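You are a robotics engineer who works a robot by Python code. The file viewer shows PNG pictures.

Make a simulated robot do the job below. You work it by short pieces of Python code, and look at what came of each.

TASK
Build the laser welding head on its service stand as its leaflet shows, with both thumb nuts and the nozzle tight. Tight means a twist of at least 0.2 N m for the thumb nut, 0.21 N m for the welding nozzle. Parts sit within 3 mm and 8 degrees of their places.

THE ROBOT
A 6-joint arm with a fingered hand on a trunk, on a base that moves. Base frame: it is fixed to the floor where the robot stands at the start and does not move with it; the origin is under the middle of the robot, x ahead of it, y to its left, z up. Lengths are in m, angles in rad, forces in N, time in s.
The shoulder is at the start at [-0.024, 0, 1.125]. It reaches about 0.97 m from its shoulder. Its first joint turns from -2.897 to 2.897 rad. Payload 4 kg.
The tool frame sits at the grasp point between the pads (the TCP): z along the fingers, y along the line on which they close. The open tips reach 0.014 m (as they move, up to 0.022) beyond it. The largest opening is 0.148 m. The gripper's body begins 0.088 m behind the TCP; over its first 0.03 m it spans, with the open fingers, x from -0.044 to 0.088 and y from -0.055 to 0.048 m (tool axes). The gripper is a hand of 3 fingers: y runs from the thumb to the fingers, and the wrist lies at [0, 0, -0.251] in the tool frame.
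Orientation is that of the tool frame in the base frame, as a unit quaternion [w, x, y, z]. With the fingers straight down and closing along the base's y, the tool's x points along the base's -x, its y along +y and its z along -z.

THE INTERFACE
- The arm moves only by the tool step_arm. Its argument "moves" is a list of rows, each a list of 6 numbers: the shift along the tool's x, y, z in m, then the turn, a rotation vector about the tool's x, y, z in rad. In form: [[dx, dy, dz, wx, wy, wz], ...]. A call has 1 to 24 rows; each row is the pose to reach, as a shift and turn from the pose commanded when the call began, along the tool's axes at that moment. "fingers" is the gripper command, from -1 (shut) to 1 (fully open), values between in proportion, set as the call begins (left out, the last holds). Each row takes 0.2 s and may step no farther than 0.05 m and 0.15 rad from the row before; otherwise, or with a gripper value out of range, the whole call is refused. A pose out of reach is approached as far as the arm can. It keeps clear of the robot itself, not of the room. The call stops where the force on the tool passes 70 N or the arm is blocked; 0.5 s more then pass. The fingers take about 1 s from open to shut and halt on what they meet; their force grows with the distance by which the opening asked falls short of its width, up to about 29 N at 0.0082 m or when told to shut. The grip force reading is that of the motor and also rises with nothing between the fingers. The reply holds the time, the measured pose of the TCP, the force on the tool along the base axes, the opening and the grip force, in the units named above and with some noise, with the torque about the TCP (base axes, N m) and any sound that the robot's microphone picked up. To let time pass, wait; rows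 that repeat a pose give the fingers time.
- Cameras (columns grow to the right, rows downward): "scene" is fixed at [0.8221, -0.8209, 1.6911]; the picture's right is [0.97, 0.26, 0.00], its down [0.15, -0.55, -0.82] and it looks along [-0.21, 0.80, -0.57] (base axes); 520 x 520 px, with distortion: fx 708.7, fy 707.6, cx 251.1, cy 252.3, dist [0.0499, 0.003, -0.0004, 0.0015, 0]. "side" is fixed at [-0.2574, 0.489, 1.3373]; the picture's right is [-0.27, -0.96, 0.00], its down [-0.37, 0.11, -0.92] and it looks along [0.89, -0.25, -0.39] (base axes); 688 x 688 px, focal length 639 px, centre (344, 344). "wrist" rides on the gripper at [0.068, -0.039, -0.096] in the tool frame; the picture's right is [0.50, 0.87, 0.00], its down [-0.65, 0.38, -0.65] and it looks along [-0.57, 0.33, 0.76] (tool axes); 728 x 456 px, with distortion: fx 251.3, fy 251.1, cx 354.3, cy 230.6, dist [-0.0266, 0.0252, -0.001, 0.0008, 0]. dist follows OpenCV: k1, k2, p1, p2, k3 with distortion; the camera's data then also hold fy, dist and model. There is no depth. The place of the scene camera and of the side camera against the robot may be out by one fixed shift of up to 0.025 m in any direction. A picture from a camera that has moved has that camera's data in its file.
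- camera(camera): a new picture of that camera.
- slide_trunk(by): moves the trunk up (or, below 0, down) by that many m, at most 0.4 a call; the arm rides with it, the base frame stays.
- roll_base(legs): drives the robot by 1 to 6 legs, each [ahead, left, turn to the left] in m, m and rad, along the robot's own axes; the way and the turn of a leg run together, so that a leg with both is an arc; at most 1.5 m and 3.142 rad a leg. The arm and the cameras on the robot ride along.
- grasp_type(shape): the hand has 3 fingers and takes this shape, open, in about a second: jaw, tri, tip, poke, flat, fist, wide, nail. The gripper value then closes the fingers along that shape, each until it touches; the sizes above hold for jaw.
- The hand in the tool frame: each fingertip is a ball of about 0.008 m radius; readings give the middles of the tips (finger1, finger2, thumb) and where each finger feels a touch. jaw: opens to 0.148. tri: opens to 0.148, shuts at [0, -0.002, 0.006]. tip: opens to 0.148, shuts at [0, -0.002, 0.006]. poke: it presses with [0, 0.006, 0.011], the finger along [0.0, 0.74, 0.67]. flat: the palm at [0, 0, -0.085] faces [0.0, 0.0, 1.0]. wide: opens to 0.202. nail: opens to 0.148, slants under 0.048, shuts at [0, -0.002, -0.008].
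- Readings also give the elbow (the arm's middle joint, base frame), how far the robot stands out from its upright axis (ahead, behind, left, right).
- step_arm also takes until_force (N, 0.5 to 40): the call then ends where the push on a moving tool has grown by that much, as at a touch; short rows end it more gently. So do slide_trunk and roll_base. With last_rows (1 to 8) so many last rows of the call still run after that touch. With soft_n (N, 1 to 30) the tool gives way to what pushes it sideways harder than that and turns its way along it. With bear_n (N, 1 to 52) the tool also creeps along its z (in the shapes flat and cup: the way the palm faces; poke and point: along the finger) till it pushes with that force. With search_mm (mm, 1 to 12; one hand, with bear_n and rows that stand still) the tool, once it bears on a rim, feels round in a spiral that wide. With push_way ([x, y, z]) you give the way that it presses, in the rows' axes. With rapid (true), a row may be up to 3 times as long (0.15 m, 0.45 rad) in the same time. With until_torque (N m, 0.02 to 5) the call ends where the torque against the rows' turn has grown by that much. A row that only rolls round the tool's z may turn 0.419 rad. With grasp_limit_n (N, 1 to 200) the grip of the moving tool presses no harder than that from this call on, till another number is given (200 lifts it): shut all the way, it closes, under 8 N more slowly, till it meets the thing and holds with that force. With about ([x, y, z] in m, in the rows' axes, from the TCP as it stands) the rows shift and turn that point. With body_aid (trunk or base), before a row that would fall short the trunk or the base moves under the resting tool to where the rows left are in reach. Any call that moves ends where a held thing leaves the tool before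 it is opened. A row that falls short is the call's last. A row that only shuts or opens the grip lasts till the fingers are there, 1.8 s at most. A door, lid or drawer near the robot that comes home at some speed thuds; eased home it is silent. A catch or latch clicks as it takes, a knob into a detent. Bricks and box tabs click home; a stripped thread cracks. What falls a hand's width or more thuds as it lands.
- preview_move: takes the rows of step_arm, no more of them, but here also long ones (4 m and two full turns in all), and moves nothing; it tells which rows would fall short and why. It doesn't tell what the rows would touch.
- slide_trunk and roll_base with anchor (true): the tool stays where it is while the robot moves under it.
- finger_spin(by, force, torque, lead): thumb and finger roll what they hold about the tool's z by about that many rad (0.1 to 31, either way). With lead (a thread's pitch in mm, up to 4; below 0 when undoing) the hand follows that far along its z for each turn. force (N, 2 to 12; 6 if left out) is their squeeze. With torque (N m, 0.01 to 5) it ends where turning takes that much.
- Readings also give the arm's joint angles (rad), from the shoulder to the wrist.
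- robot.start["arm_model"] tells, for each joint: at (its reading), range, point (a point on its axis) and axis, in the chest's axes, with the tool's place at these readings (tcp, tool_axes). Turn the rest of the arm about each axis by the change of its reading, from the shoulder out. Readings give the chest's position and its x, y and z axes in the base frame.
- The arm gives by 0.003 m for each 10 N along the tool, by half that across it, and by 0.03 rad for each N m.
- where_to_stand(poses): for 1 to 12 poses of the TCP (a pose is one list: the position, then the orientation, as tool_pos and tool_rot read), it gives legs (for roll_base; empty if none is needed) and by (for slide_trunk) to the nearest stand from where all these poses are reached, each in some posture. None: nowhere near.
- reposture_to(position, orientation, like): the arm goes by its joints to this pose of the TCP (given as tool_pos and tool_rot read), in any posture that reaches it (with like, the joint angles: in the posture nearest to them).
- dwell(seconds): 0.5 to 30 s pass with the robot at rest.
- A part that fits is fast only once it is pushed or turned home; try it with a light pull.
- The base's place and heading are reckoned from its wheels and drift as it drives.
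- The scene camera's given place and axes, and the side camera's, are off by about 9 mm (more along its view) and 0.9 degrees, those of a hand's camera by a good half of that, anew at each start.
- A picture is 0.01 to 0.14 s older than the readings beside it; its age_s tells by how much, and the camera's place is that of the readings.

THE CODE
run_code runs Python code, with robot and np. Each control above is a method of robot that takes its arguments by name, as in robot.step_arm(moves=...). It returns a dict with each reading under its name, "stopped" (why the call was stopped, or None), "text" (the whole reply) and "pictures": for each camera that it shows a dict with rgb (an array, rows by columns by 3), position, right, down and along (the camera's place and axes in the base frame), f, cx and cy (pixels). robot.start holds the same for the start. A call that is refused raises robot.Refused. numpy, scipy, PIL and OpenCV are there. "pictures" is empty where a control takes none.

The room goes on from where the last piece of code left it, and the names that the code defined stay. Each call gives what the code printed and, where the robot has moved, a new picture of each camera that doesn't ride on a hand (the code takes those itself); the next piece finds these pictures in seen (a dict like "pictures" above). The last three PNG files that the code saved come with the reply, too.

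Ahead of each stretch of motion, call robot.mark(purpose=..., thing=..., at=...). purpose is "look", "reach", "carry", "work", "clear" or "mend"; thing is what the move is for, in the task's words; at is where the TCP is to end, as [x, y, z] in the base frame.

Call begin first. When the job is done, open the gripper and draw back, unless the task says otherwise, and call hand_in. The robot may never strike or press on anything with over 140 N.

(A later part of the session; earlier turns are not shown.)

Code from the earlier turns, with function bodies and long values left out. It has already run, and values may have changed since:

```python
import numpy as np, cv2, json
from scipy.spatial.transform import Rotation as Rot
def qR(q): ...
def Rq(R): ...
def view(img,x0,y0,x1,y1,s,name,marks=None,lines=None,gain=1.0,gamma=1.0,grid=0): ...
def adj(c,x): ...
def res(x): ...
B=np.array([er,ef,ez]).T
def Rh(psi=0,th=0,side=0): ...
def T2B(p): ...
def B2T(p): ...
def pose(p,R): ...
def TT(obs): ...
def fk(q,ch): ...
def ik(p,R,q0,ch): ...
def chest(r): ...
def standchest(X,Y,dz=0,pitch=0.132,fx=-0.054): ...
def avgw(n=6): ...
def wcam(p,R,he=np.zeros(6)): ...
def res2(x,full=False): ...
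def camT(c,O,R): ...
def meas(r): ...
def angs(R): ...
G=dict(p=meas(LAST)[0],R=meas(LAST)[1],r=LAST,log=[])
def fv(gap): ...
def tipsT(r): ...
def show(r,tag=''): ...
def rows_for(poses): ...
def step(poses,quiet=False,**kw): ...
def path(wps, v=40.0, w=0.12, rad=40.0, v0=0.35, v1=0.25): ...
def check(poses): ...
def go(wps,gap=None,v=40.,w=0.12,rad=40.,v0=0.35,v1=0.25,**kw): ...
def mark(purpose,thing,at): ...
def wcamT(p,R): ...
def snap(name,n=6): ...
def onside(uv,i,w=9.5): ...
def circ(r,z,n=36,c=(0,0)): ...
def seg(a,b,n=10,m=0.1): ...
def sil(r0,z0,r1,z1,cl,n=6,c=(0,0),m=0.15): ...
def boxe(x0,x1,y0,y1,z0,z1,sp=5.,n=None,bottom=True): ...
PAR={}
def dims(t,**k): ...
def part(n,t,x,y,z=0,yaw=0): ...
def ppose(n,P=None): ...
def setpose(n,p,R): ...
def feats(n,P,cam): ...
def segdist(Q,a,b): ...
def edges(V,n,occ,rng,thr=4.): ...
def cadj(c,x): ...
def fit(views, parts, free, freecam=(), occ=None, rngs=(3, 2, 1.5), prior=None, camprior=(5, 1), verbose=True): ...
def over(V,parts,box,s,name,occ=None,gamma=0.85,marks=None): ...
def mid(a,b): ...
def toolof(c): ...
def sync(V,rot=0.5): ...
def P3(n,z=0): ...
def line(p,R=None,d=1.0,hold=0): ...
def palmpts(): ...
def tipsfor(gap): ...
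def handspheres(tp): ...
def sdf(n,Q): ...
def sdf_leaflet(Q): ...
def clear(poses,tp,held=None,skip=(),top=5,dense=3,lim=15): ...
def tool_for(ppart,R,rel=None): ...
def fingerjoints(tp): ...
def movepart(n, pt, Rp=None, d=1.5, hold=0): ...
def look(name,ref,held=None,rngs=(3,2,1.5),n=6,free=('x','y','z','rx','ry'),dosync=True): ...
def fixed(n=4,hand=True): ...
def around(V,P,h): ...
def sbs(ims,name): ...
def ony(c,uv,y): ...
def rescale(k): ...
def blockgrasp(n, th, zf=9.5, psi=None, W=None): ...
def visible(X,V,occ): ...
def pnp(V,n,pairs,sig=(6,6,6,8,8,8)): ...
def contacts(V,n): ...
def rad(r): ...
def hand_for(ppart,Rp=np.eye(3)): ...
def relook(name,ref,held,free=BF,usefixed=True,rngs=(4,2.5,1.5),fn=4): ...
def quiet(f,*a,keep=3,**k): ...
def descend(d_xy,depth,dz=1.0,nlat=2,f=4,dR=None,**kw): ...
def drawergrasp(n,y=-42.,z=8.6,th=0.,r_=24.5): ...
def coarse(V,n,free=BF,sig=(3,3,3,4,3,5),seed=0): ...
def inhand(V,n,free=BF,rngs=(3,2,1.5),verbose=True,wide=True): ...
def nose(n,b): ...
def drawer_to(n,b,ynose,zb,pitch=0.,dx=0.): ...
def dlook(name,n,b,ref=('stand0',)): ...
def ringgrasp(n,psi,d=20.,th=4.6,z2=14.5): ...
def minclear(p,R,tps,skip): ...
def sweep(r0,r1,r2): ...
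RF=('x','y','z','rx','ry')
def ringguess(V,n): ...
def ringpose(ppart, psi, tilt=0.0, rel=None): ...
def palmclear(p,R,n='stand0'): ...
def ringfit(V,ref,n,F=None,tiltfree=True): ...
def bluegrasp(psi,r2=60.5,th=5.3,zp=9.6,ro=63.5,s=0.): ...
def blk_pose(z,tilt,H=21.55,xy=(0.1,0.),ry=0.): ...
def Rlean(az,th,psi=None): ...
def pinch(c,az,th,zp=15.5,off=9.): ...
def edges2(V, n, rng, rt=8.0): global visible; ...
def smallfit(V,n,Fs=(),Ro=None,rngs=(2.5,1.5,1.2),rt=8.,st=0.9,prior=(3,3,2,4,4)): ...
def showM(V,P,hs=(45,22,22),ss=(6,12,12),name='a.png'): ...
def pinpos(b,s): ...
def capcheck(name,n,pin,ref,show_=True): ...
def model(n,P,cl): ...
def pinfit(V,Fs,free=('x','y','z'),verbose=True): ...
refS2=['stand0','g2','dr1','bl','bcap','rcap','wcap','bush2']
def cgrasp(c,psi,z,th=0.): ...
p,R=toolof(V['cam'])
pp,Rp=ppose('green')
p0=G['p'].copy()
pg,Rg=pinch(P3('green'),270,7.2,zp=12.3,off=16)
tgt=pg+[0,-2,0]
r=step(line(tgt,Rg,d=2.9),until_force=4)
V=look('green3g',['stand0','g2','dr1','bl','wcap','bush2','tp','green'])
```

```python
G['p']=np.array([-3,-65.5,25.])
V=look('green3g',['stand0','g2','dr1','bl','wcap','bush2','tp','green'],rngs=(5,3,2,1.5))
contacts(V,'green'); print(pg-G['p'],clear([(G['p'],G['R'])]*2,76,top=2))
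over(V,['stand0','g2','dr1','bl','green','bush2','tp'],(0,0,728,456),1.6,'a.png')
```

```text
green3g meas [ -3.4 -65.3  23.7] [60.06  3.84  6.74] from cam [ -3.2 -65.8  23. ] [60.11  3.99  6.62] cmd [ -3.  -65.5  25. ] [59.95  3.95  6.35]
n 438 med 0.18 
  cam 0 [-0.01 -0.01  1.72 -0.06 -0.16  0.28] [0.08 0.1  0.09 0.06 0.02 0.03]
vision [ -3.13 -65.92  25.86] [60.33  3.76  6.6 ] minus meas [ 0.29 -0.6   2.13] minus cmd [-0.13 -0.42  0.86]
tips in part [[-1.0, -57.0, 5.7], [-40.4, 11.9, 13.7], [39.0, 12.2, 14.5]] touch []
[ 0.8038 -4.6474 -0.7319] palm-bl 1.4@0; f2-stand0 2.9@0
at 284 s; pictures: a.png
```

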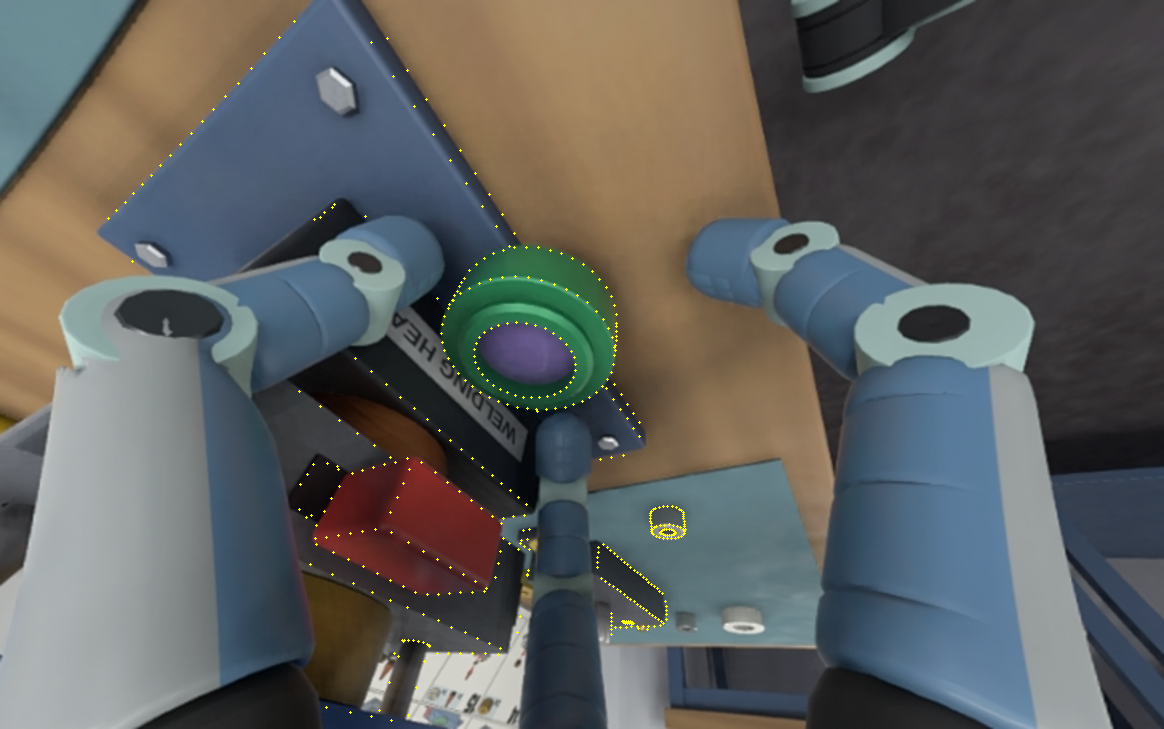

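```python
p0=G['p'].copy()
r=step([(p0+[0.3,-0.5,-1.2],G['R'])]*3,fingers=-1,grasp_limit_n=7); print(rad(r))
r=step([(G['p'],G['R'])]*3,fingers=-1,grasp_limit_n=9); print(rad(r))
p0=G['p'].copy()
r=step([(p0+[0,-1.0,1.5],G['R']),(p0+[0,-2.5,4],G['R']),(p0+[0,-3,5],G['R'])]); print(rad(r))
V=look('green3_l',['stand0','g2','dr1','bl','wcap','bush2','tp'],rngs=(5,3,2,1.5)); G['F']=fixed(5)
setpose('green',P3('green')+[0,-3,5],np.eye(3))
fit([(V,['green'])]+[(F,['green']) for F in G['F']],None,['green.'+a for a in RF],rngs=(6,4,2.5,1.5,1.2)); contacts(V,'green')
over(V,['green'],(250,130,470,330),4,'a.png')
```

```text
t 285.5 p [ -2.9 -66.2  23.9] ang [60.06  3.84  6.74] cmd [ -2.8 -66.4  24.7] F [-0.6  1.   0.1] M [-0.01  0.04 -0.01] gap 54.2 ff 0.0 stop None {'mean force': [0.23, 0.09, 0.58], 'touch': [None, [-0.0255, 0.015, 0.0057], [-0.0022, -0.0293, 0.0058]], "joints allow a turn about the tool's z of": [5.061, -0.873]}
[[35.0, -0.7, 5.2], [35.4, -0.7, 5.9], [35.3, -0.5, 5.7]]
 t 286.6 p [ -2.9 -66.5  23.9] ang [60.06  3.84  6.74] cmd [ -2.8 -66.4  24.7] F [0.4 0.3 0.4] M [-0.03 -0.    0.  ] gap 49.3 ff 5.0 stop None {'mean force': [-0.07, -0.24, 0.32], 'touch': [[0.0119, 0.0091, 0.007], None, None], "joints allow a turn about the tool's z of": [5.061, -0.873]}
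[[22.2, 0.0, 6.0], [36.7, -0.6, 5.9], [37.2, -0.4, 6.5]]
 t 287.4 p [ -2.7 -68.8  27.6] ang [60.06  3.84  6.74] cmd [ -2.8 -69.4  29.7] F [-0.1 -0.1 -0.3] M [-0.01 -0.    0.01] gap 48.6 ff 8.8 stop None {'touch': [[0.0122, 0.0083, 0.0059], [-0.0243, 0.0139, 0.0046], [-0.0022, -0.0289, 0.0055]], "joints allow a turn about the tool's z of": [5.061, -0.873]}
[[20.1, -1.2, 4.2], [34.6, -1.0, 6.0], [35.1, 0.1, 6.8]]
green3_l meas [ -2.7 -68.8  27.6] [60.06  3.84  6.74] from cam [ -2.5 -70.   27.7] [60.09  3.98  6.73] cmd [ -2.8 -69.4  29.7] [60.18  3.84  6.58]
n 330 med 0.21 
  cam 0 [0.86 0.1  0.19 0.05 0.05 0.19] [0.1  0.12 0.12 0.07 0.03 0.03]
vision [ -2.13 -69.43  29.14] [60.29  3.96  6.7 ] minus meas [ 0.62 -0.65  1.51] minus cmd [ 0.71 -0.01 -0.52]
n 206 med 0.18 green.x=-3.44(0.19) green.y=-57.79(0.16) green.z=13.64(0.15) green.rx=0.50(0.33) green.ry=1.08(0.36)
tips in part [[2.4, -30.9, 8.9], [-29.5, 5.4, 11.2], [31.4, 6.8, 11.6]] touch [[0.1, -25.4, 7.9], [-23.2, 2.9, 12.4], [24.9, 5.5, 12.7]]
at 287 s; pictures: scene, side, a.png
```

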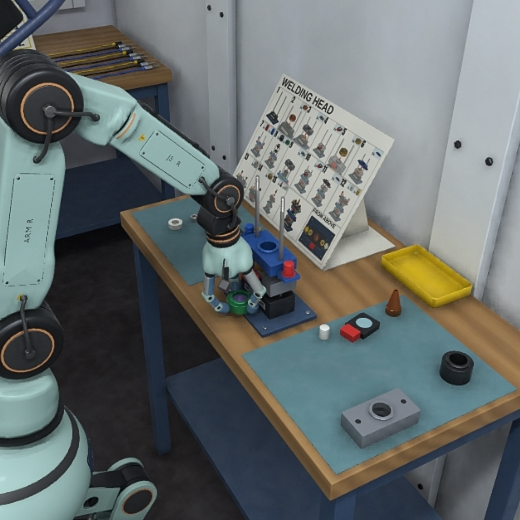

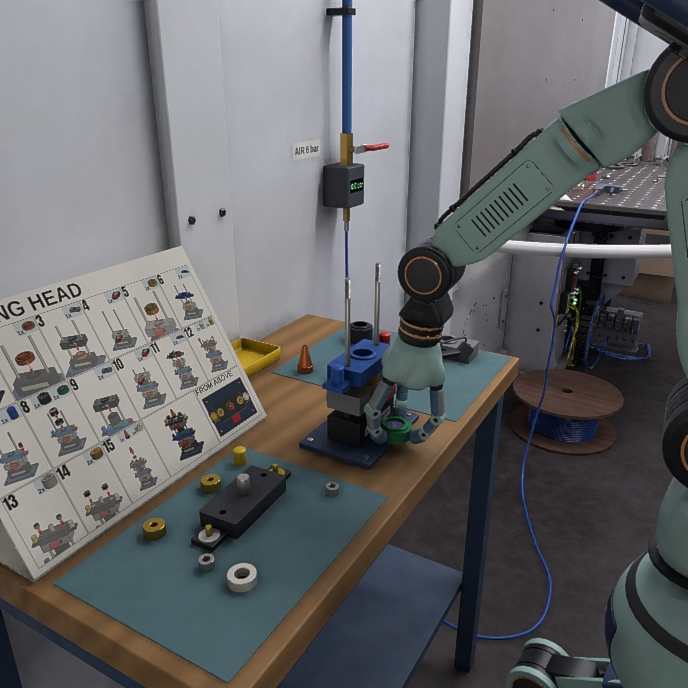

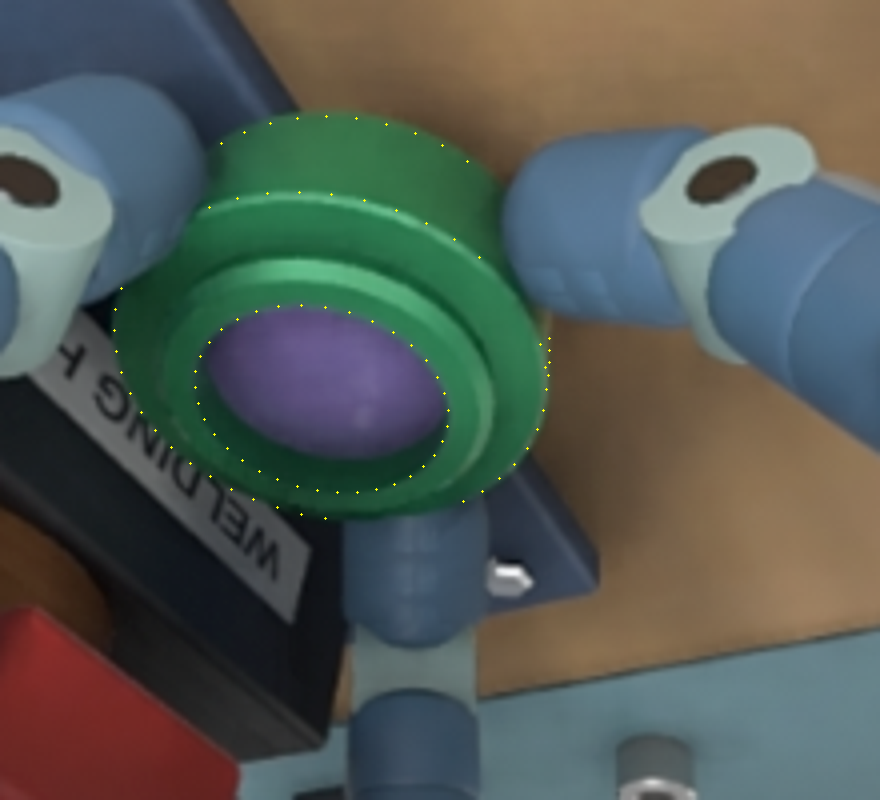

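```python
p,R=toolof(V['cam']); pp,Rp=ppose('green'); G['rel']=(R.T@(pp-p),R.T@Rp)
tp_=np.array(G['r']['fingertips'])*1000
RD=Rot.from_euler('x',-3.5,degrees=True).as_matrix()@G['R']; pD=tool_for((180,-42,1.6),RD); print(pD)
p0=G['p'].copy()
wps=[((p0[0],-104,36),G['R']),((120,-104,38),G['R']),(pD+[0,-6,16],RD),(pD+[0,0,5],RD)]
ps=path(wps,v=30,rad=22); print(check(ps)); c=clear(ps,tp_,held='green',top=6,lim=20); print(c)
mark('mend','green lens ring',pD)
r=go(wps,v=30,rad=22)
r=descend((0,0),8,dz=1.2,nlat=1,f=3)
V=look('green_set',['stand0','wcap','dr2','g1','noz','black'],'green'); contacts(V,'green')
over(V,['stand0','wcap','dr2','g1','green'],(0,0,728,456),1.6,'a.png')
```

```text
[181.2886 -52.666   17.7872]
{'n': 11, 'err': np.float64(0.0), 'margin': array([2.44, 1.29, 0.25, 2.68, 1.22, 0.35]), 'q6': np.float64(0.64), 'dq': np.float64(0.14), 'end': array([ 0.42,  0.1 ,  2.01,  0.17,  0.77, -2.65])}
HELD-mat 5.6@10; HELD-stand0 8.6@0; t0-mat 9.1@10; t2-mat 9.3@10; t1-mat 10.0@10; t2-stand0 11.6@0
 t 290.1 p [180.5 -51.6  22.2] ang [60.24  1.87  3.57] cmd [181.3 -52.7  22.8] F [-0.4 -0.1  0.2] M [-0.01  0.01  0.01] gap 48.5 ff 8.7 stop None {'touch': [[0.0119, 0.0077, 0.0058], [-0.0266, 0.0141, 0.0047], [-0.0017, -0.029, 0.0047]], "joints allow a turn about the tool's z of": [5.585, -0.349]}
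 t 292.3 p [181.5 -53.9  16.2] ang [60.08  1.96  3.78] cmd [181.5 -53.9  16.2] F [0.6 0.4 0.5] M [ 0.04  0.   -0.01] gap 49.1 ff 9.2 stop stopped in row 8: the force on the tool changed by as much as was asked; the commanded pose now lies on the row's line, as far along as the tool got {'touch': [[0.012, 0.0092, 0.0056], [-0.0268, 0.0141, 0.0043], [-0.002, -0.0295, 0.005]], "joints allow a turn about the tool's z of": [5.585, -0.349], 'stopped in row 8': "the force on the tool changed by as much as was asked; the commanded pose now lies on the row's line, as far along as the tool got"}
green_set meas [181.5 -53.9  16.2] [60.08  1.96  3.78] from cam [181.5 -53.4  14.7] [60.07  2.04  3.68] cmd [181.5 -53.9  16.2] [60.08  1.96  3.78]
n 247 med 0.19 
  cam 0 [-1.23  0.63 -0.16  0.52 -0.3   0.23] [0.27 0.39 0.52 0.12 0.1  0.08]
score 0.83 n 87 med 0.09 green.x=179.84(0.21) green.y=-41.93(0.19) green.z=1.22(0.22) green.rx=-1.59(0.30) green.ry=-0.13(0.33)
in hand (right,fwd,along) [ 7.79  5.41 15.43] lean fwd 2.89 side 5.67 yaw -60.36
vision [180.57 -52.63  15.83] [60.32  1.99  4.35] minus meas [-0.94  1.31 -0.4 ] minus cmd [-0.94  1.31 -0.4 ]
tips in part [[1.0, -30.2, 7.3], [-30.5, 6.7, 11.1], [30.3, 7.4, 10.9]] touch [[-1.1, -25.4, 7.1], [-24.9, 5.3, 11.7], [25.2, 6.0, 11.3]]
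at 292 s; pictures: scene, side, a.png
```

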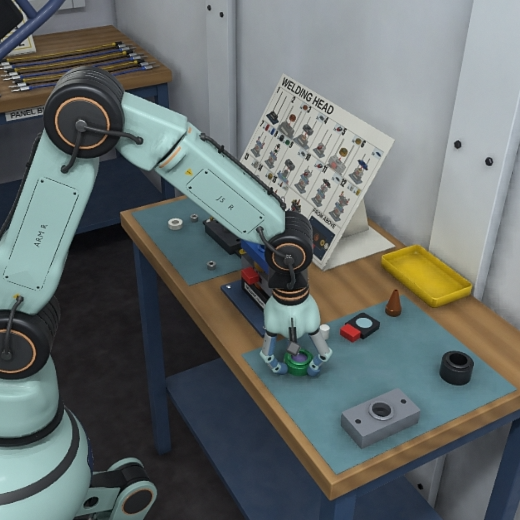

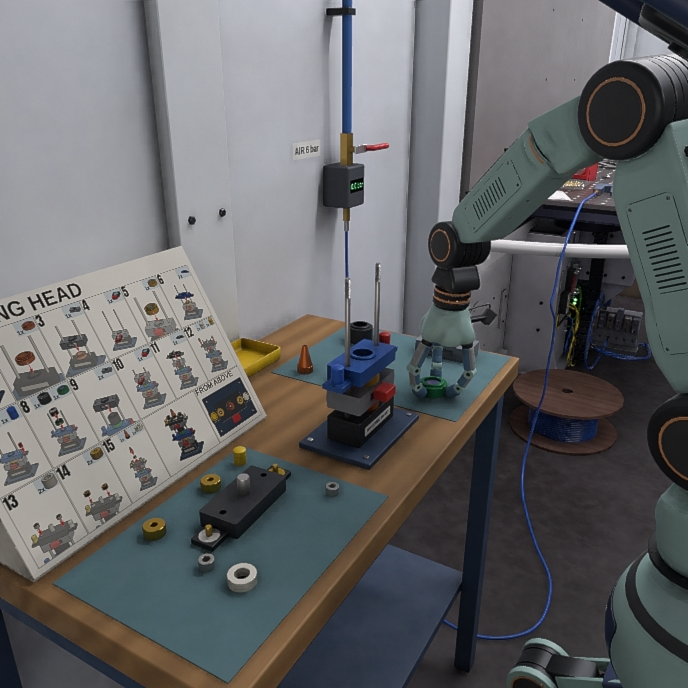

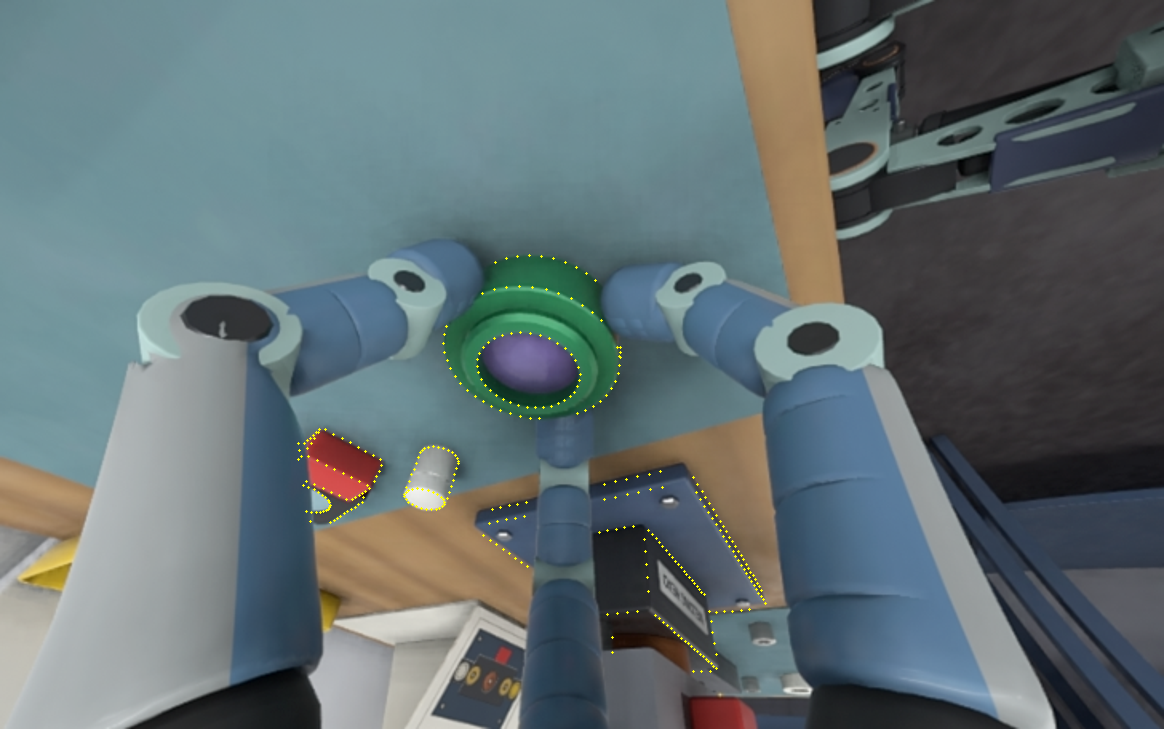

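```python
p0,R0=G['p'].copy(),G['R'].copy(); G.pop('rel',None)
setpose('green',np.array([179.8,-42.3,0]),np.eye(3))
pg,Rg=ringgrasp('green',40,21.5,4.1,14.6)
r=step([(p0+[0,0,1.5],R0),(p0+[0,0,3.5],R0)],fingers=fv(96),grasp_limit_n=200); print(rad(r))
ps=line(pg+[0,0,2.5],Rg,d=3.2)+[(pg+[0,0,0.3],Rg)]
print(len(ps),clear(ps,96,top=4))
r=step(ps,until_force=4)
V=look('green4',['stand0','wcap','dr2','g1','noz','black']); G['F']=fixed(5)
fit([(V,['green'])]+[(F,['green']) for F in G['F']],None,['green.x','green.y'],rngs=(4,2.5,1.5,1.2)); contacts(V,'green')
print(ringgrasp('green',40,21.5,4.1,14.4)[0]-G['p'])
```

```text
t 293.2 p [180.6 -53.7  19.6] ang [60.24  1.91  3.68] cmd [180.6 -52.6  19.3] F [-0.7 -0.2 -0.4] M [-0.    0.04  0.01] gap 81.7 ff 0.0 stop None {"joints allow a turn about the tool's z of": [5.585, -0.349]}
[[43.4, 0.8, 6.1], [51.5, -0.8, 6.1], [51.6, -0.1, 5.5]]
6 t1-green -0.1@5; t0-mat 1.1@5; t2-mat 1.1@5; d1-green 2.2@5
 t 294.9 p [193.4 -58.6  16.7] ang [40.01  4.21 -0.67] cmd [193.9 -59.1  17.1] F [ 0.  -0.3  0.4] M [0.04 0.   0.04] gap 94.8 ff 0.1 stop None {"joints allow a turn about the tool's z of": [5.411, -0.524]}
green4 meas [193.4 -58.6  16.7] [40.01  4.21 -0.67] from cam [194.  -60.5  16.9] [40.01  4.18 -0.84] cmd [193.9 -59.1  17.1] [40.   4.1 -0. ]
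n 338 med 0.35 
  cam 0 [-1.96 -0.25  0.    0.27 -0.19  0.02] [0.38 0.26 0.47 0.08 0.1  0.07]
vision [192.13 -59.14  17.1 ] [40.04  4.25 -0.18] minus meas [-1.31 -0.53  0.37] minus cmd [-1.77 -0.04  0.  ]
n 303 med 0.2 green.x=178.48(0.07) green.y=-40.67(0.06)
tips in part [[-6.3, -70.5, 9.1], [-22.8, 24.8, 15.4], [68.3, -8.0, 8.0]] touch []
[ 0.4451  1.6725 -0.5022]
at 295 s; pictures: scene, side
```

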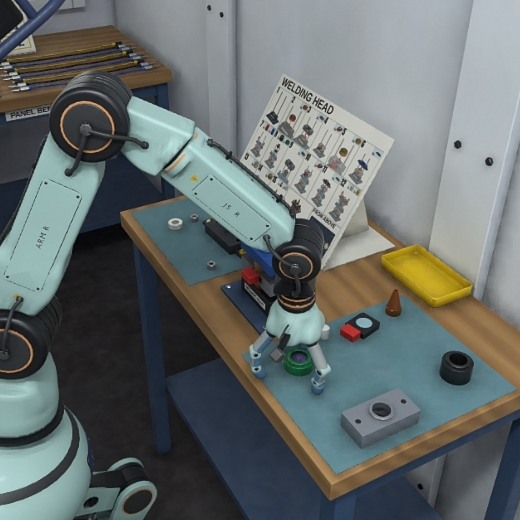

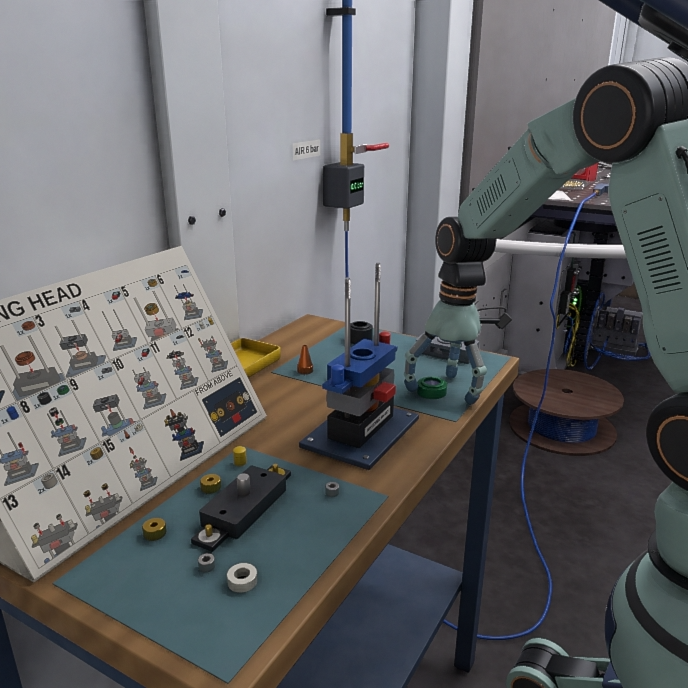

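```python
p0=G['p'].copy()
r=step([(p0+[0.3,1.0,-0.5],G['R'])]*3+[(p0+[0.3,1.0,-1.0],G['R'])]*9,fingers=-1,grasp_limit_n=10); print(rad(r))
V=look('green4c',['stand0','wcap','dr2','g1','noz','black'])
fit([(V,['green'])],None,['green.'+a for a in RF],rngs=(4,2.5,1.5,1.2)); contacts(V,'green')
p,R=toolof(V['cam']); pp,Rp=ppose('green'); G['rel']=(R.T@(pp-p),R.T@Rp); print(B.T@G['rel'][0])
over(V,['green'],(250,130,470,330),4,'a.png')
```

```text
t 297.8 p [194.9 -58.1  15.9] ang [40.01  4.21 -0.67] cmd [192.4 -58.1  16.1] F [-0.4  0.3  0.3] M [0.   0.   0.01] gap 37.4 ff 0.1 stop None {'mean force': [-0.26, 0.57, 0.16], 'touch': [None, [-0.0393, 0.0236, 0.0059], None], "joints allow a turn about the tool's z of": [5.411, -0.524]}
[[17.7, -0.3, 6.2], [53.7, 0.2, 6.2], [16.5, 0.3, 6.6]]
green4c meas [194.9 -58.1  15.9] [40.01  4.21 -0.67] from cam [193.1 -58.7  16.2] [40.13  4.23 -0.62] cmd [192.4 -58.1  16.1] [40.02  4.21 -0.34]
n 296 med 0.23 
  cam 0 [ 1.23 -0.06  0.7  -0.06  0.3   0.03] [0.47 0.32 0.42 0.07 0.1  0.08]
vision [193.8  -58.4   16.98] [40.07  4.37 -0.81] minus meas [-1.12 -0.31  1.05] minus cmd [ 1.37 -0.26  0.88]
n 89 med 0.11 green.x=179.37(0.28) green.y=-41.78(0.31) green.z=1.04(0.27) green.rx=0.05(0.34) green.ry=0.20(0.37)
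tips in part [[8.3, -33.1, 9.3], [-20.3, 24.8, 13.8], [30.3, -13.7, 8.6]] touch [None, [-16.0, 18.2, 13.5], None]
[-0.0992 20.7313 17.5691]
at 298 s; pictures: scene, side, a.png
```

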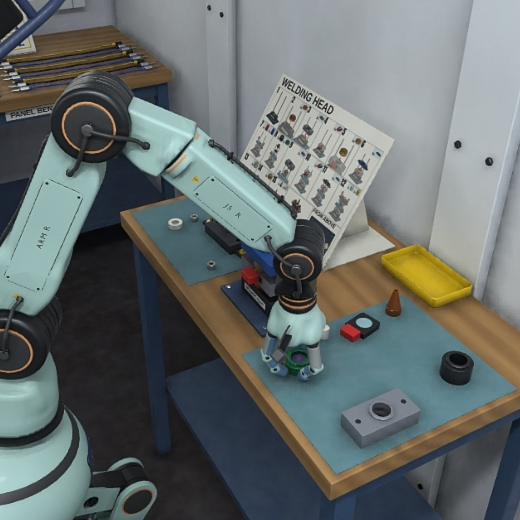

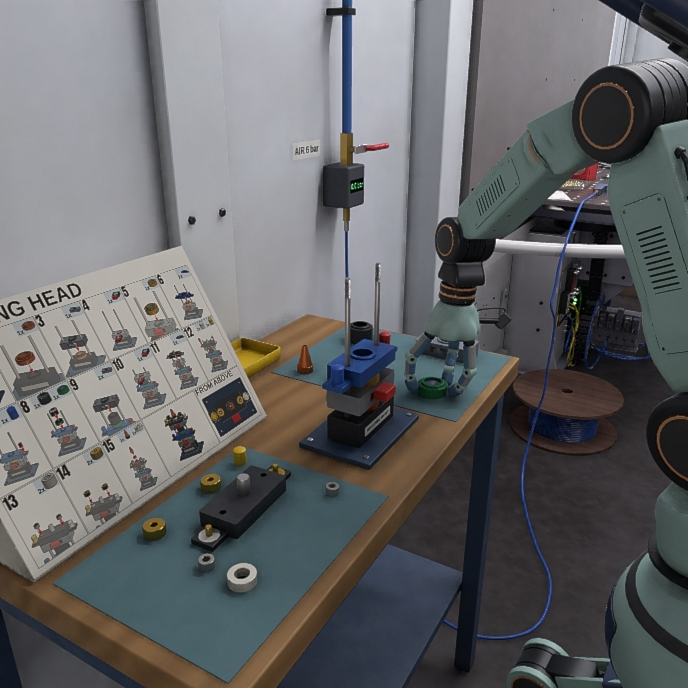

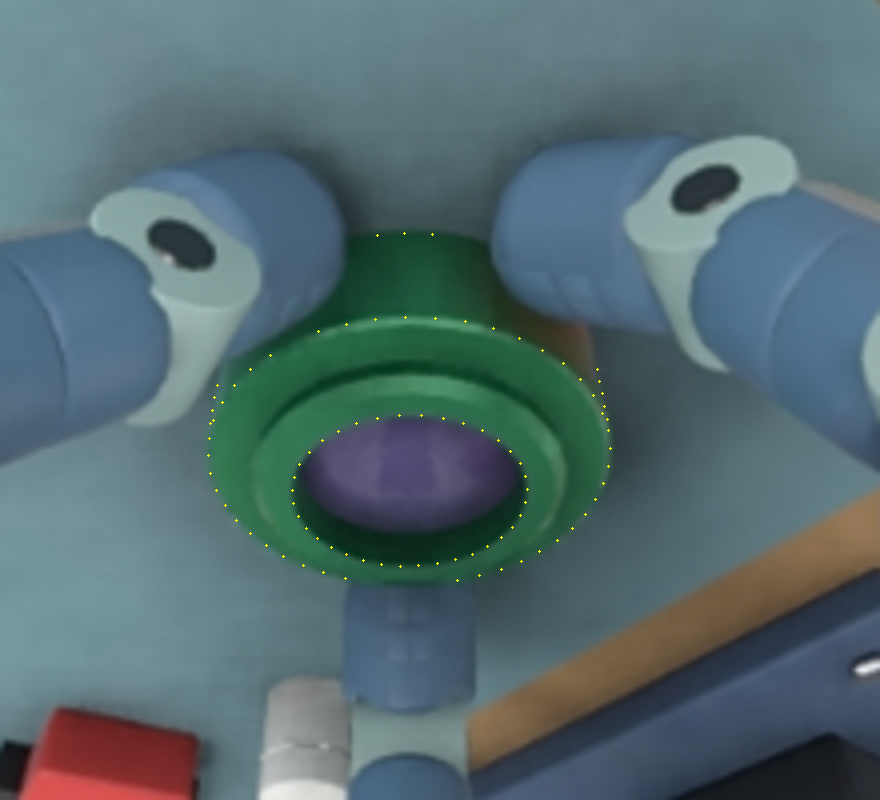

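```python
r=step([(G['p'],G['R'])]*2,fingers=-1,grasp_limit_n=10); print(rad(r))
if r['finger_force']>7:
    cG=np.array([PAR['bl.x'],PAR['bl.y'],PAR['bl.z']+PAR['blue.H']]); print(cG)
    mark('carry','green lens ring',ringpose(cG,2,2)[0])
    p0=G['p'].copy()
    r=step([(p0+[0,0,z],G['R']) for z in (2,8,18,30,36)],fingers=-1,grasp_limit_n=12); print(rad(r))
    V=look('green4l',['stand0','wcap','dr2','g1','noz','black'],'green'); G['F']=fixed(5); ringfit(V,['stand0','wcap','dr2','g1'],'green'); contacts(V,'green')
    tp_=np.array(G['r']['fingertips'])*1000
    for psi in (-4,0,4):
      for t in (1,2,3):
        p,R=ringpose(cG,psi,t); print(psi,t,angs(R),palmclear(p,R),clear([(p+[0,0,10],R),(p,R)],tp_,top=3,skip=('green',)))
```

```text
t 298.7 p [194.9 -58.1  15.6] ang [40.01  4.11 -0.61] cmd [193.8 -58.4  17. ] F [0.2 0.6 1.2] M [-0.01 -0.01  0.  ] gap 33.5 ff 7.2 stop None {'mean force': [-0.13, -0.14, -0.01], 'touch': [[0.0043, 0.0047, 0.0061], [-0.0412, 0.0245, 0.0051], [-0.0036, -0.0093, 0.0053]], "joints allow a turn about the tool's z of": [5.411, -0.524]}
[[12.4, -1.1, 5.1], [53.3, -0.4, 5.4], [14.2, 0.8, 5.1]]
[ -0.2218  -0.4049 129.7013]
 t 300.0 p [194.4 -57.6  51.3] ang [40.01  4.11 -0.61] cmd [193.8 -58.4  53. ] F [-0.3 -0.1 -1.1] M [-0.04 -0.01  0.01] gap 33.5 ff 11.7 stop None {'touch': [[0.005, 0.0071, 0.0053], [-0.0418, 0.024, 0.0053], [-0.0028, -0.0086, 0.0052]], "joints allow a turn about the tool's z of": [5.236, -0.524]}
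[[12.3, 0.2, 5.0], [53.3, -0.4, 5.4], [12.7, 0.3, 4.2]]
green4l meas [194.4 -57.6  51.3] [40.01  4.11 -0.61] from cam [195.2 -59.3  51.5] [40.05  4.21 -0.8 ] cmd [193.8 -58.4  53. ] [40.06  4.29 -0.68]
n 376 med 0.29 
  cam 0 [-0.46  0.54  0.94 -0.09 -0.27  0.08] [0.36 0.19 0.19 0.05 0.06 0.06]
score 0.89 n 69 med 0.09 green.x=178.41(0.32) green.y=-40.02(0.39) green.z=37.50(0.34) green.rx=-0.94(0.37) green.ry=-0.35(0.34)
in hand (right,fwd,along) [-0.17 22.79 17.09] lean fwd 4.91 side -0.21 yaw -39.99
vision [194.07 -58.09  52.98] [40.12  3.96 -0.55] minus meas [-0.35 -0.49  1.65] minus cmd [ 0.27  0.31 -0.  ]
n 475 med 0.21 green.x=178.10(0.22) green.y=-39.58(0.23) green.z=36.78(0.18) green.rx=-0.71(0.36) green.ry=-0.20(0.31) ring.Ro=26.14(0.12) green.Ri=14.89(0.09)
  cam 0 [ 0.38 -0.21 -0.21  0.04  0.07  0.05] [0.41 0.2  0.18 0.06 0.08 0.07]
vision [194.3  -58.29  52.87] [40.17  4.04 -0.57] minus meas [-0.11 -0.68  1.54] minus cmd [ 0.5   0.12 -0.11]
tips in part [[11.6, -30.2, 10.4], [-18.6, 21.8, 14.8], [28.5, -16.7, 11.0]] touch [[9.8, -24.8, 10.5], [-14.9, 18.2, 14.5], [23.9, -14.3, 10.4]]
-4 1 [-4.    5.71 -0.27] 2.8 t0-bl 2.0@1; palm-stand0 2.8@0; t2-bl 3.1@1
-4 2 [-3.99  6.71 -0.27] 4.0 t0-bl 1.5@1; t2-bl 2.7@1; palm-stand0 4.0@0
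-4 3 [-3.99  7.71 -0.27] 5.4 t0-bl 1.0@1; t2-bl 2.3@1; palm-stand0 5.4@0
0 1 [ 0.    5.71 -0.27] 4.3 t0-bl 2.1@1; t2-bl 2.9@1; palm-stand0 4.3@0
0 2 [ 0.01  6.71 -0.27] 5.9 t0-bl 1.7@1; t2-bl 2.5@1; palm-stand0 5.9@0
0 3 [ 0.01  7.71 -0.27] 7.3 t0-bl 1.2@1; t2-bl 2.0@1; d0-bl 7.2@1
4 1 [ 4.    5.71 -0.27] 2.0 palm-stand0 2.0@0; t0-bl 2.3@1; t2-bl 2.7@1
4 2 [ 4.01  6.71 -0.27] 3.3 t0-bl 1.9@1; t2-bl 2.2@1; palm-stand0 3.3@0
4 3 [ 4.01  7.71 -0.27] 4.9 t0-bl 1.4@1; t2-bl 1.7@1; palm-stand0 4.9@0
at 300 s; pictures: scene, side
```

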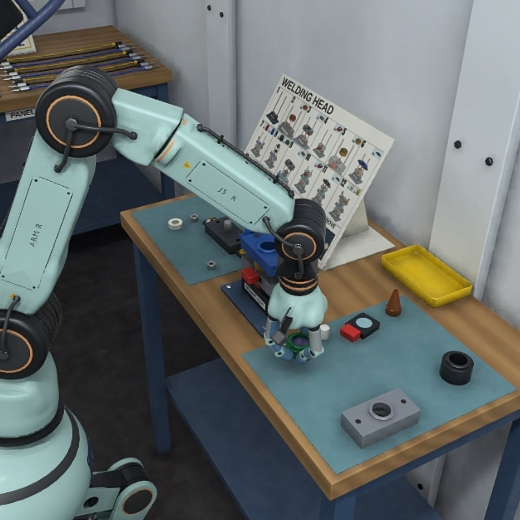

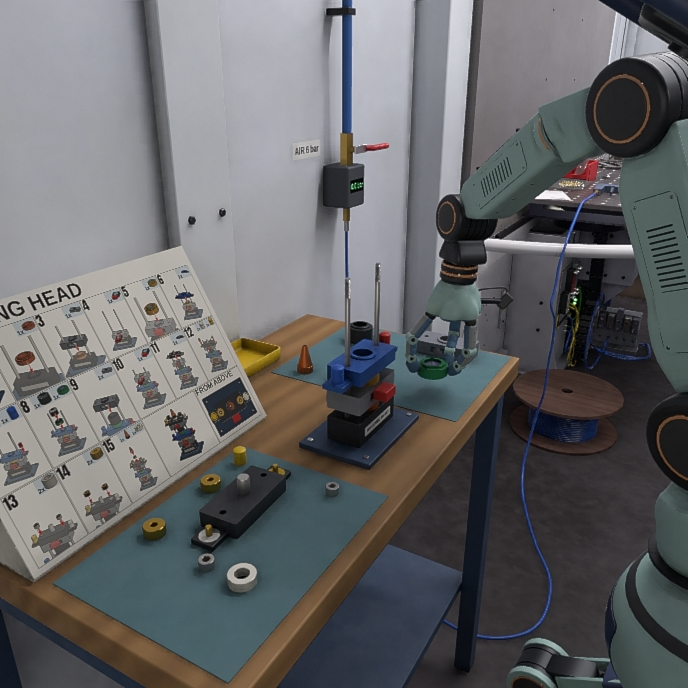

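```python
pS,RS=ringpose(cG,0,1.7); print(palmclear(pS,RS))
pH=pS+[0,-0.7,8.5]
wps=[((178,-85,130),Rh(22,5)),((120,-115,175),RS),((10,-115,176),RS),(pH+[0,-35,6],RS),(pH,RS)]
ps=path(wps); print(check(ps)); c=clear(ps,tp_,held='green',top=4,lim=30); print(c)
r=go(wps,v=36)
V=look('green_hov',refS2,'green'); G['F']=fixed(5); ringfit(V,refS2,'green'); print(P3('green')-cG,palmclear(G['p'],G['R']))
sbs([over(F,['bl','green'],around(F,(0,0,140),45),6.5,None) for F in G['F']],'b.png')
```

```text
5.4
{'n': 14, 'err': np.float64(0.0), 'margin': array([2.37, 1.11, 0.5 , 2.65, 0.89, 0.62]), 'q6': np.float64(0.92), 'dq': np.float64(0.16), 'end': array([-0.07, -0.12,  1.87, -0.02,  1.07, -1.  ])}
palm-stand0 6.0@13; HELD-bl 6.9@12; t0-bl 10.2@13; t2-bl 11.0@13
 t 303.3 p [ -1.4 -27.7 150.1] ang [ 0.08  6.28 -0.13] cmd [  0.  -26.5 153.3] F [ 0.1  0.  -1.4] M [-0.01  0.02 -0.03] gap 32.4 ff 12.0 stop None {'touch': [[0.0048, 0.0059, 0.0063], [-0.0414, 0.0241, 0.005], [-0.0031, -0.0069, 0.0054]], "joints allow a turn about the tool's z of": [4.014, -1.92]}
green_hov meas [ -1.4 -27.7 150.1] [ 0.08  6.28 -0.13] from cam [ -1.5 -27.5 149.7] [ 0.03  6.35 -0.18] cmd [  0.  -26.5 153.3] [ 0.01  6.41 -0.27]
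n 410 med 0.25 
  cam 0 [-0.1  -0.89  0.12 -0.13 -0.12  0.17] [0.11 0.13 0.14 0.04 0.03 0.04]
score 0.9 n 64 med 0.11 green.x=-0.85(0.11) green.y=-3.43(0.54) green.z=137.57(0.33) green.rx=1.49(0.37) green.ry=-0.77(0.35)
in hand (right,fwd,along) [ 0.01 22.9  16.86] lean fwd 4.73 side -0.84 yaw -40.01
vision [ -0.75 -28.03 151.85] [ 0.22  6.22 -0.07] minus meas [ 0.66 -0.28  1.72] minus cmd [-0.75 -1.53 -1.41]
n 566 med 0.24 green.x=-0.89(0.11) green.y=-2.83(0.28) green.z=136.93(0.18) green.rx=1.57(0.37) green.ry=-0.74(0.30) ring.Ro=26.16(0.13) green.Ri=14.85(0.09)
  cam 0 [ 0.    0.01 -0.21  0.01  0.    0.  ] [0.1  0.13 0.13 0.04 0.03 0.04]
vision [ -0.75 -28.   151.65] [ 0.22  6.23 -0.07] minus meas [ 0.65 -0.26  1.53] minus cmd [-0.75 -1.5  -1.6 ]
[-0.6674 -2.4243  7.2296] 7.0
at 303 s; pictures: scene, side, b.png
```

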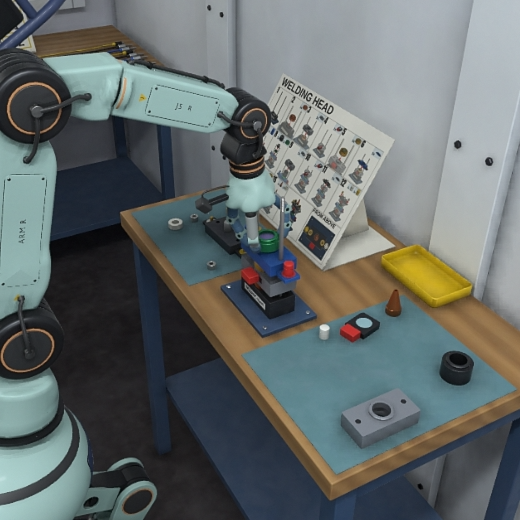

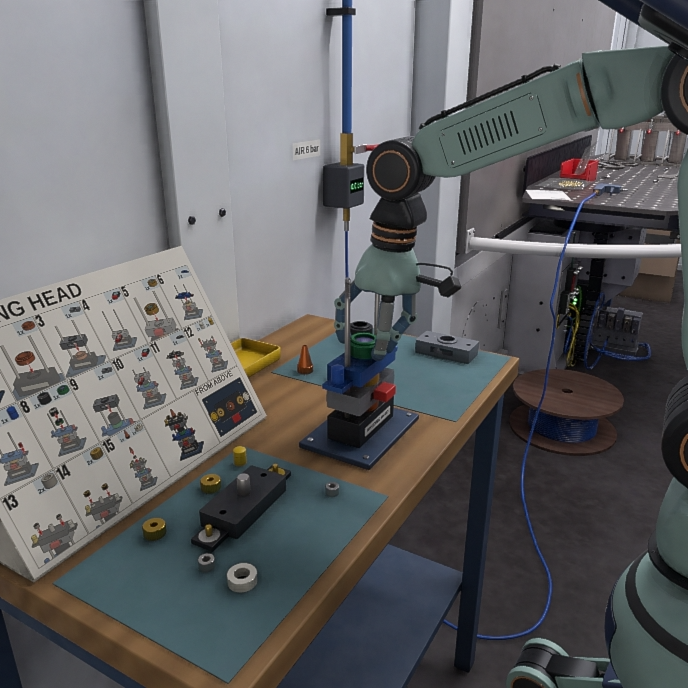

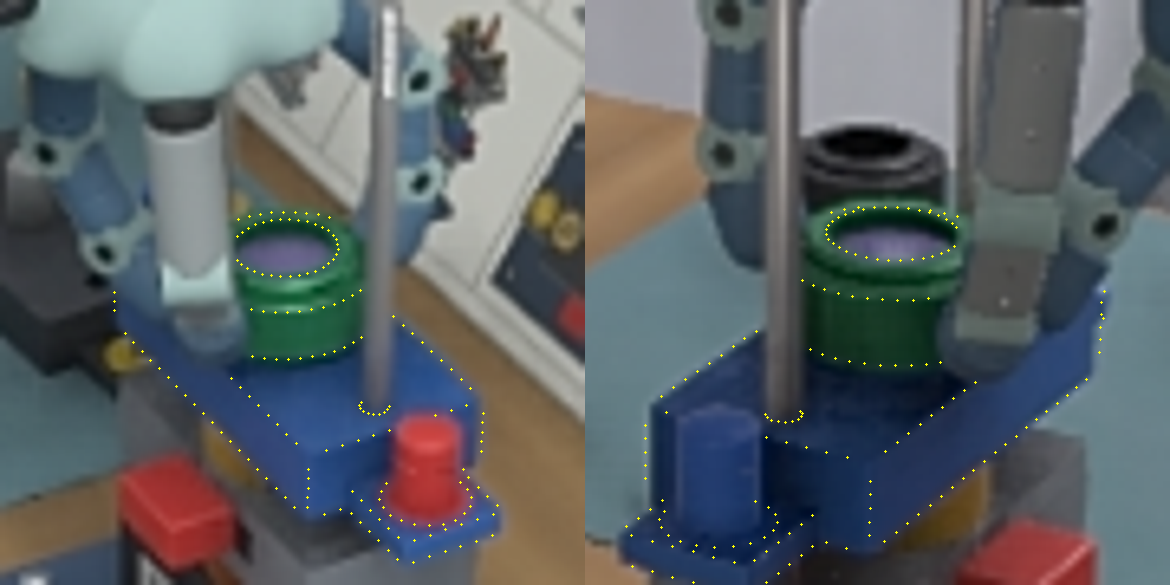

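```python
r=descend((0.4,2.0),10,dz=1.1,f=7)
V=look('green_s',refS2,'green'); G['F']=fixed(5); ringfit(V,refS2,'green'); print(P3('green')-cG,palmclear(G['p'],G['R']))
sbs([over(F,['bl','green'],around(F,(0,0,140),45),6.5,None) for F in G['F']],'b.png')
```

```text
t 305.8 p [ -0.2 -23.5 142.4] ang [-0.04  6.53 -0.09] cmd [ -0.4 -26.  141.7] F [ 0.6 -0.3  5.2] M [-0.04  0.05 -0.03] gap 33.3 ff 11.9 stop None {'touch': [[0.0048, 0.0069, 0.006], [-0.0421, 0.0253, 0.0048], [-0.0029, -0.006, 0.0048]], "joints allow a turn about the tool's z of": [4.014, -1.92]}
green_s meas [ -0.2 -23.5 142.4] [-0.04  6.53 -0.09] from cam [ -1.3 -23.3 144.7] [-0.01  6.69 -0.19] cmd [ -0.4 -26.  141.7] [ 0.13  6.29 -0.13]
n 399 med 0.22 
  cam 0 [ 0.06 -0.27  2.53  0.07 -0.09  0.18] [0.09 0.12 0.12 0.03 0.02 0.03]
score 0.9 n 66 med 0.14 green.x=-1.14(0.11) green.y=-0.56(0.57) green.z=131.56(0.35) green.rx=1.10(0.38) green.ry=-0.20(0.36)
in hand (right,fwd,along) [-0.47 22.86 16.21] lean fwd 5.47 side -0.25 yaw -40.00
vision [ -0.56 -25.12 145.04] [ 0.21  6.58 -0.05] minus meas [-0.38 -1.64  2.62] minus cmd [-0.21  0.88  3.39]
n 571 med 0.22 green.x=-1.17(0.12) green.y=0.06(0.25) green.z=130.98(0.16) green.rx=1.19(0.37) green.ry=-0.15(0.32) ring.Ro=26.18(0.12) green.Ri=14.86(0.09)
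  cam 0 [ 0.01  0.03 -0.13  0.   -0.    0.  ] [0.09 0.12 0.12 0.03 0.02 0.03]
vision [ -0.56 -25.09 144.92] [ 0.22  6.58 -0.05] minus meas [-0.37 -1.6   2.5 ] minus cmd [-0.21  0.91  3.27]
[-0.9514  0.4604  1.2783] 5.1
at 306 s; pictures: scene, side, b.png
```

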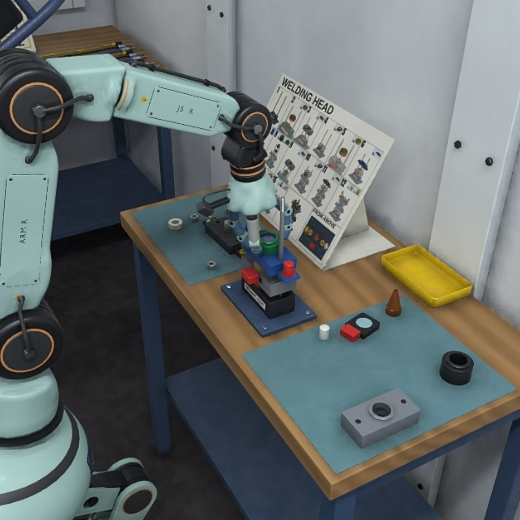

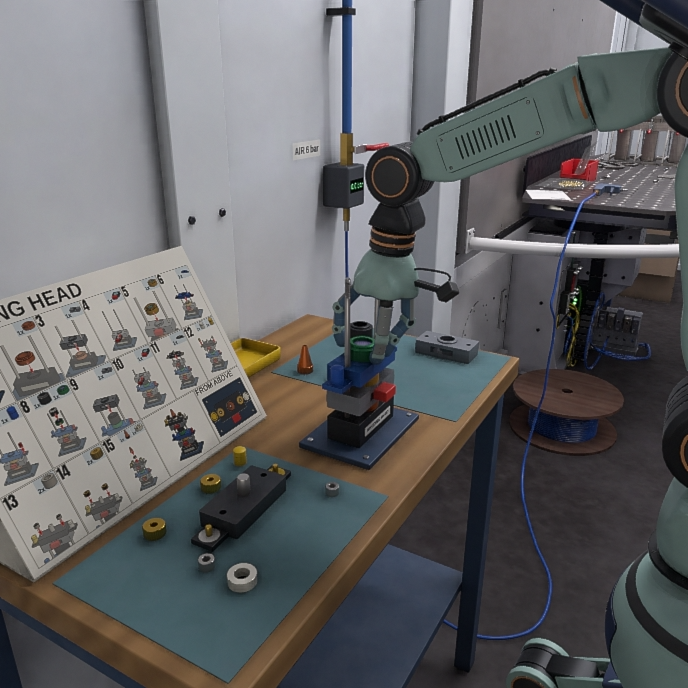

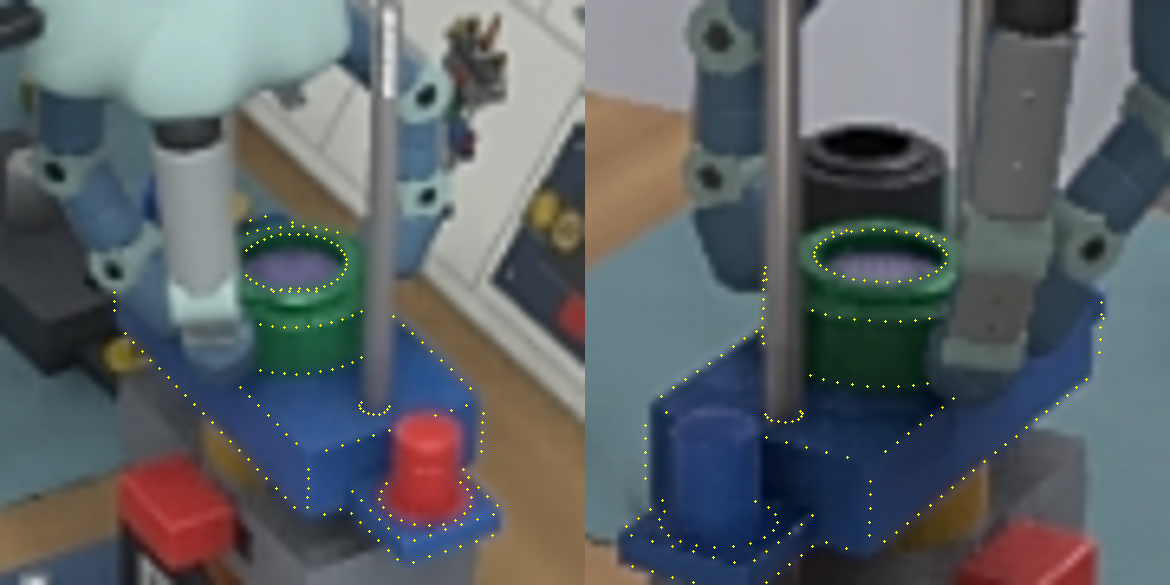

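```python
p0,R0=G['p'].copy(),G['R'].copy(); G.pop('rel',None)
mark('clear','green lens ring',p0+[14,-100,30])
r=step([(p0+[0,0,1.5],R0)]+[(p0+[0,0,3],R0)]*4,fingers=fv(112),grasp_limit_n=200); print(rad(r))
G['F']=fixed(5)
fit([(F,['green']) for F in G['F']],None,['green.'+a for a in RF],rngs=(2,1.5,1.2)); print(P3('green')-cG)
sbs([over(F,['bl','green'],around(F,(0,0,140),45),6.5,None) for F in G['F']],'b.png')
# reach of the black spacer
for th in (0,6,8,10,12):
    pg,Rg=cgrasp(P3('black'),-15,24,th); print(th,check(path([((150,-110,170),Rg),(pg+[0,0,60],Rg),(pg,Rg)])))
```

```text
t 307.3 p [ -0.2 -23.1 145.6] ang [0.09 6.47 0.01] cmd [ -0.6 -25.1 147.9] F [-1.1  0.3 -0.5] M [ 0.01 -0.01  0.  ] gap 121.2 ff 0.0 stop None {'mean force': [-0.01, 0.04, 0.12], "joints allow a turn about the tool's z of": [4.014, -1.92]}
[[63.6, 0.1, 6.4], [80.0, 0.3, 7.2], [63.6, 1.0, 6.0]]
n 139 med 0.24 green.x=-1.84(0.35) green.y=0.30(0.32) green.z=130.27(0.17) green.rx=1.04(0.77) green.ry=1.13(0.58)
[-1.6189  0.7016  0.5655]
0 {'n': 17, 'err': np.float64(0.0142), 'margin': array([2.4 , 1.02, 0.2 , 2.77, 0.28, 1.72]), 'q6': np.float64(1.04), 'dq': np.float64(0.4), 'end': array([ 0.45,  1.04,  0.26,  0.09,  1.64, -1.25])}
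6 {'n': 17, 'err': np.float64(0.0), 'margin': array([2.4 , 1.21, 0.52, 2.73, 0.55, 1.69]), 'q6': np.float64(1.04), 'dq': np.float64(0.29), 'end': array([ 0.46,  0.85,  0.66,  0.12,  1.34, -1.28])}
8 {'n': 17, 'err': np.float64(0.0), 'margin': array([2.39, 1.2 , 0.56, 2.72, 0.64, 1.68]), 'q6': np.float64(1.04), 'dq': np.float64(0.25), 'end': array([ 0.46,  0.8 ,  0.76,  0.13,  1.26, -1.29])}
10 {'n': 17, 'err': np.float64(0.0), 'margin': array([2.39, 1.18, 0.54, 2.71, 0.72, 1.67]), 'q6': np.float64(1.01), 'dq': np.float64(0.23), 'end': array([ 0.47,  0.76,  0.84,  0.14,  1.18, -1.31])}
12 {'n': 17, 'err': np.float64(0.0), 'margin': array([2.39, 1.17, 0.51, 2.69, 0.79, 1.66]), 'q6': np.float64(0.96), 'dq': np.float64(0.21), 'end': array([ 0.47,  0.72,  0.92,  0.16,  1.11, -1.32])}
at 308 s; pictures: scene, side, b.png
```

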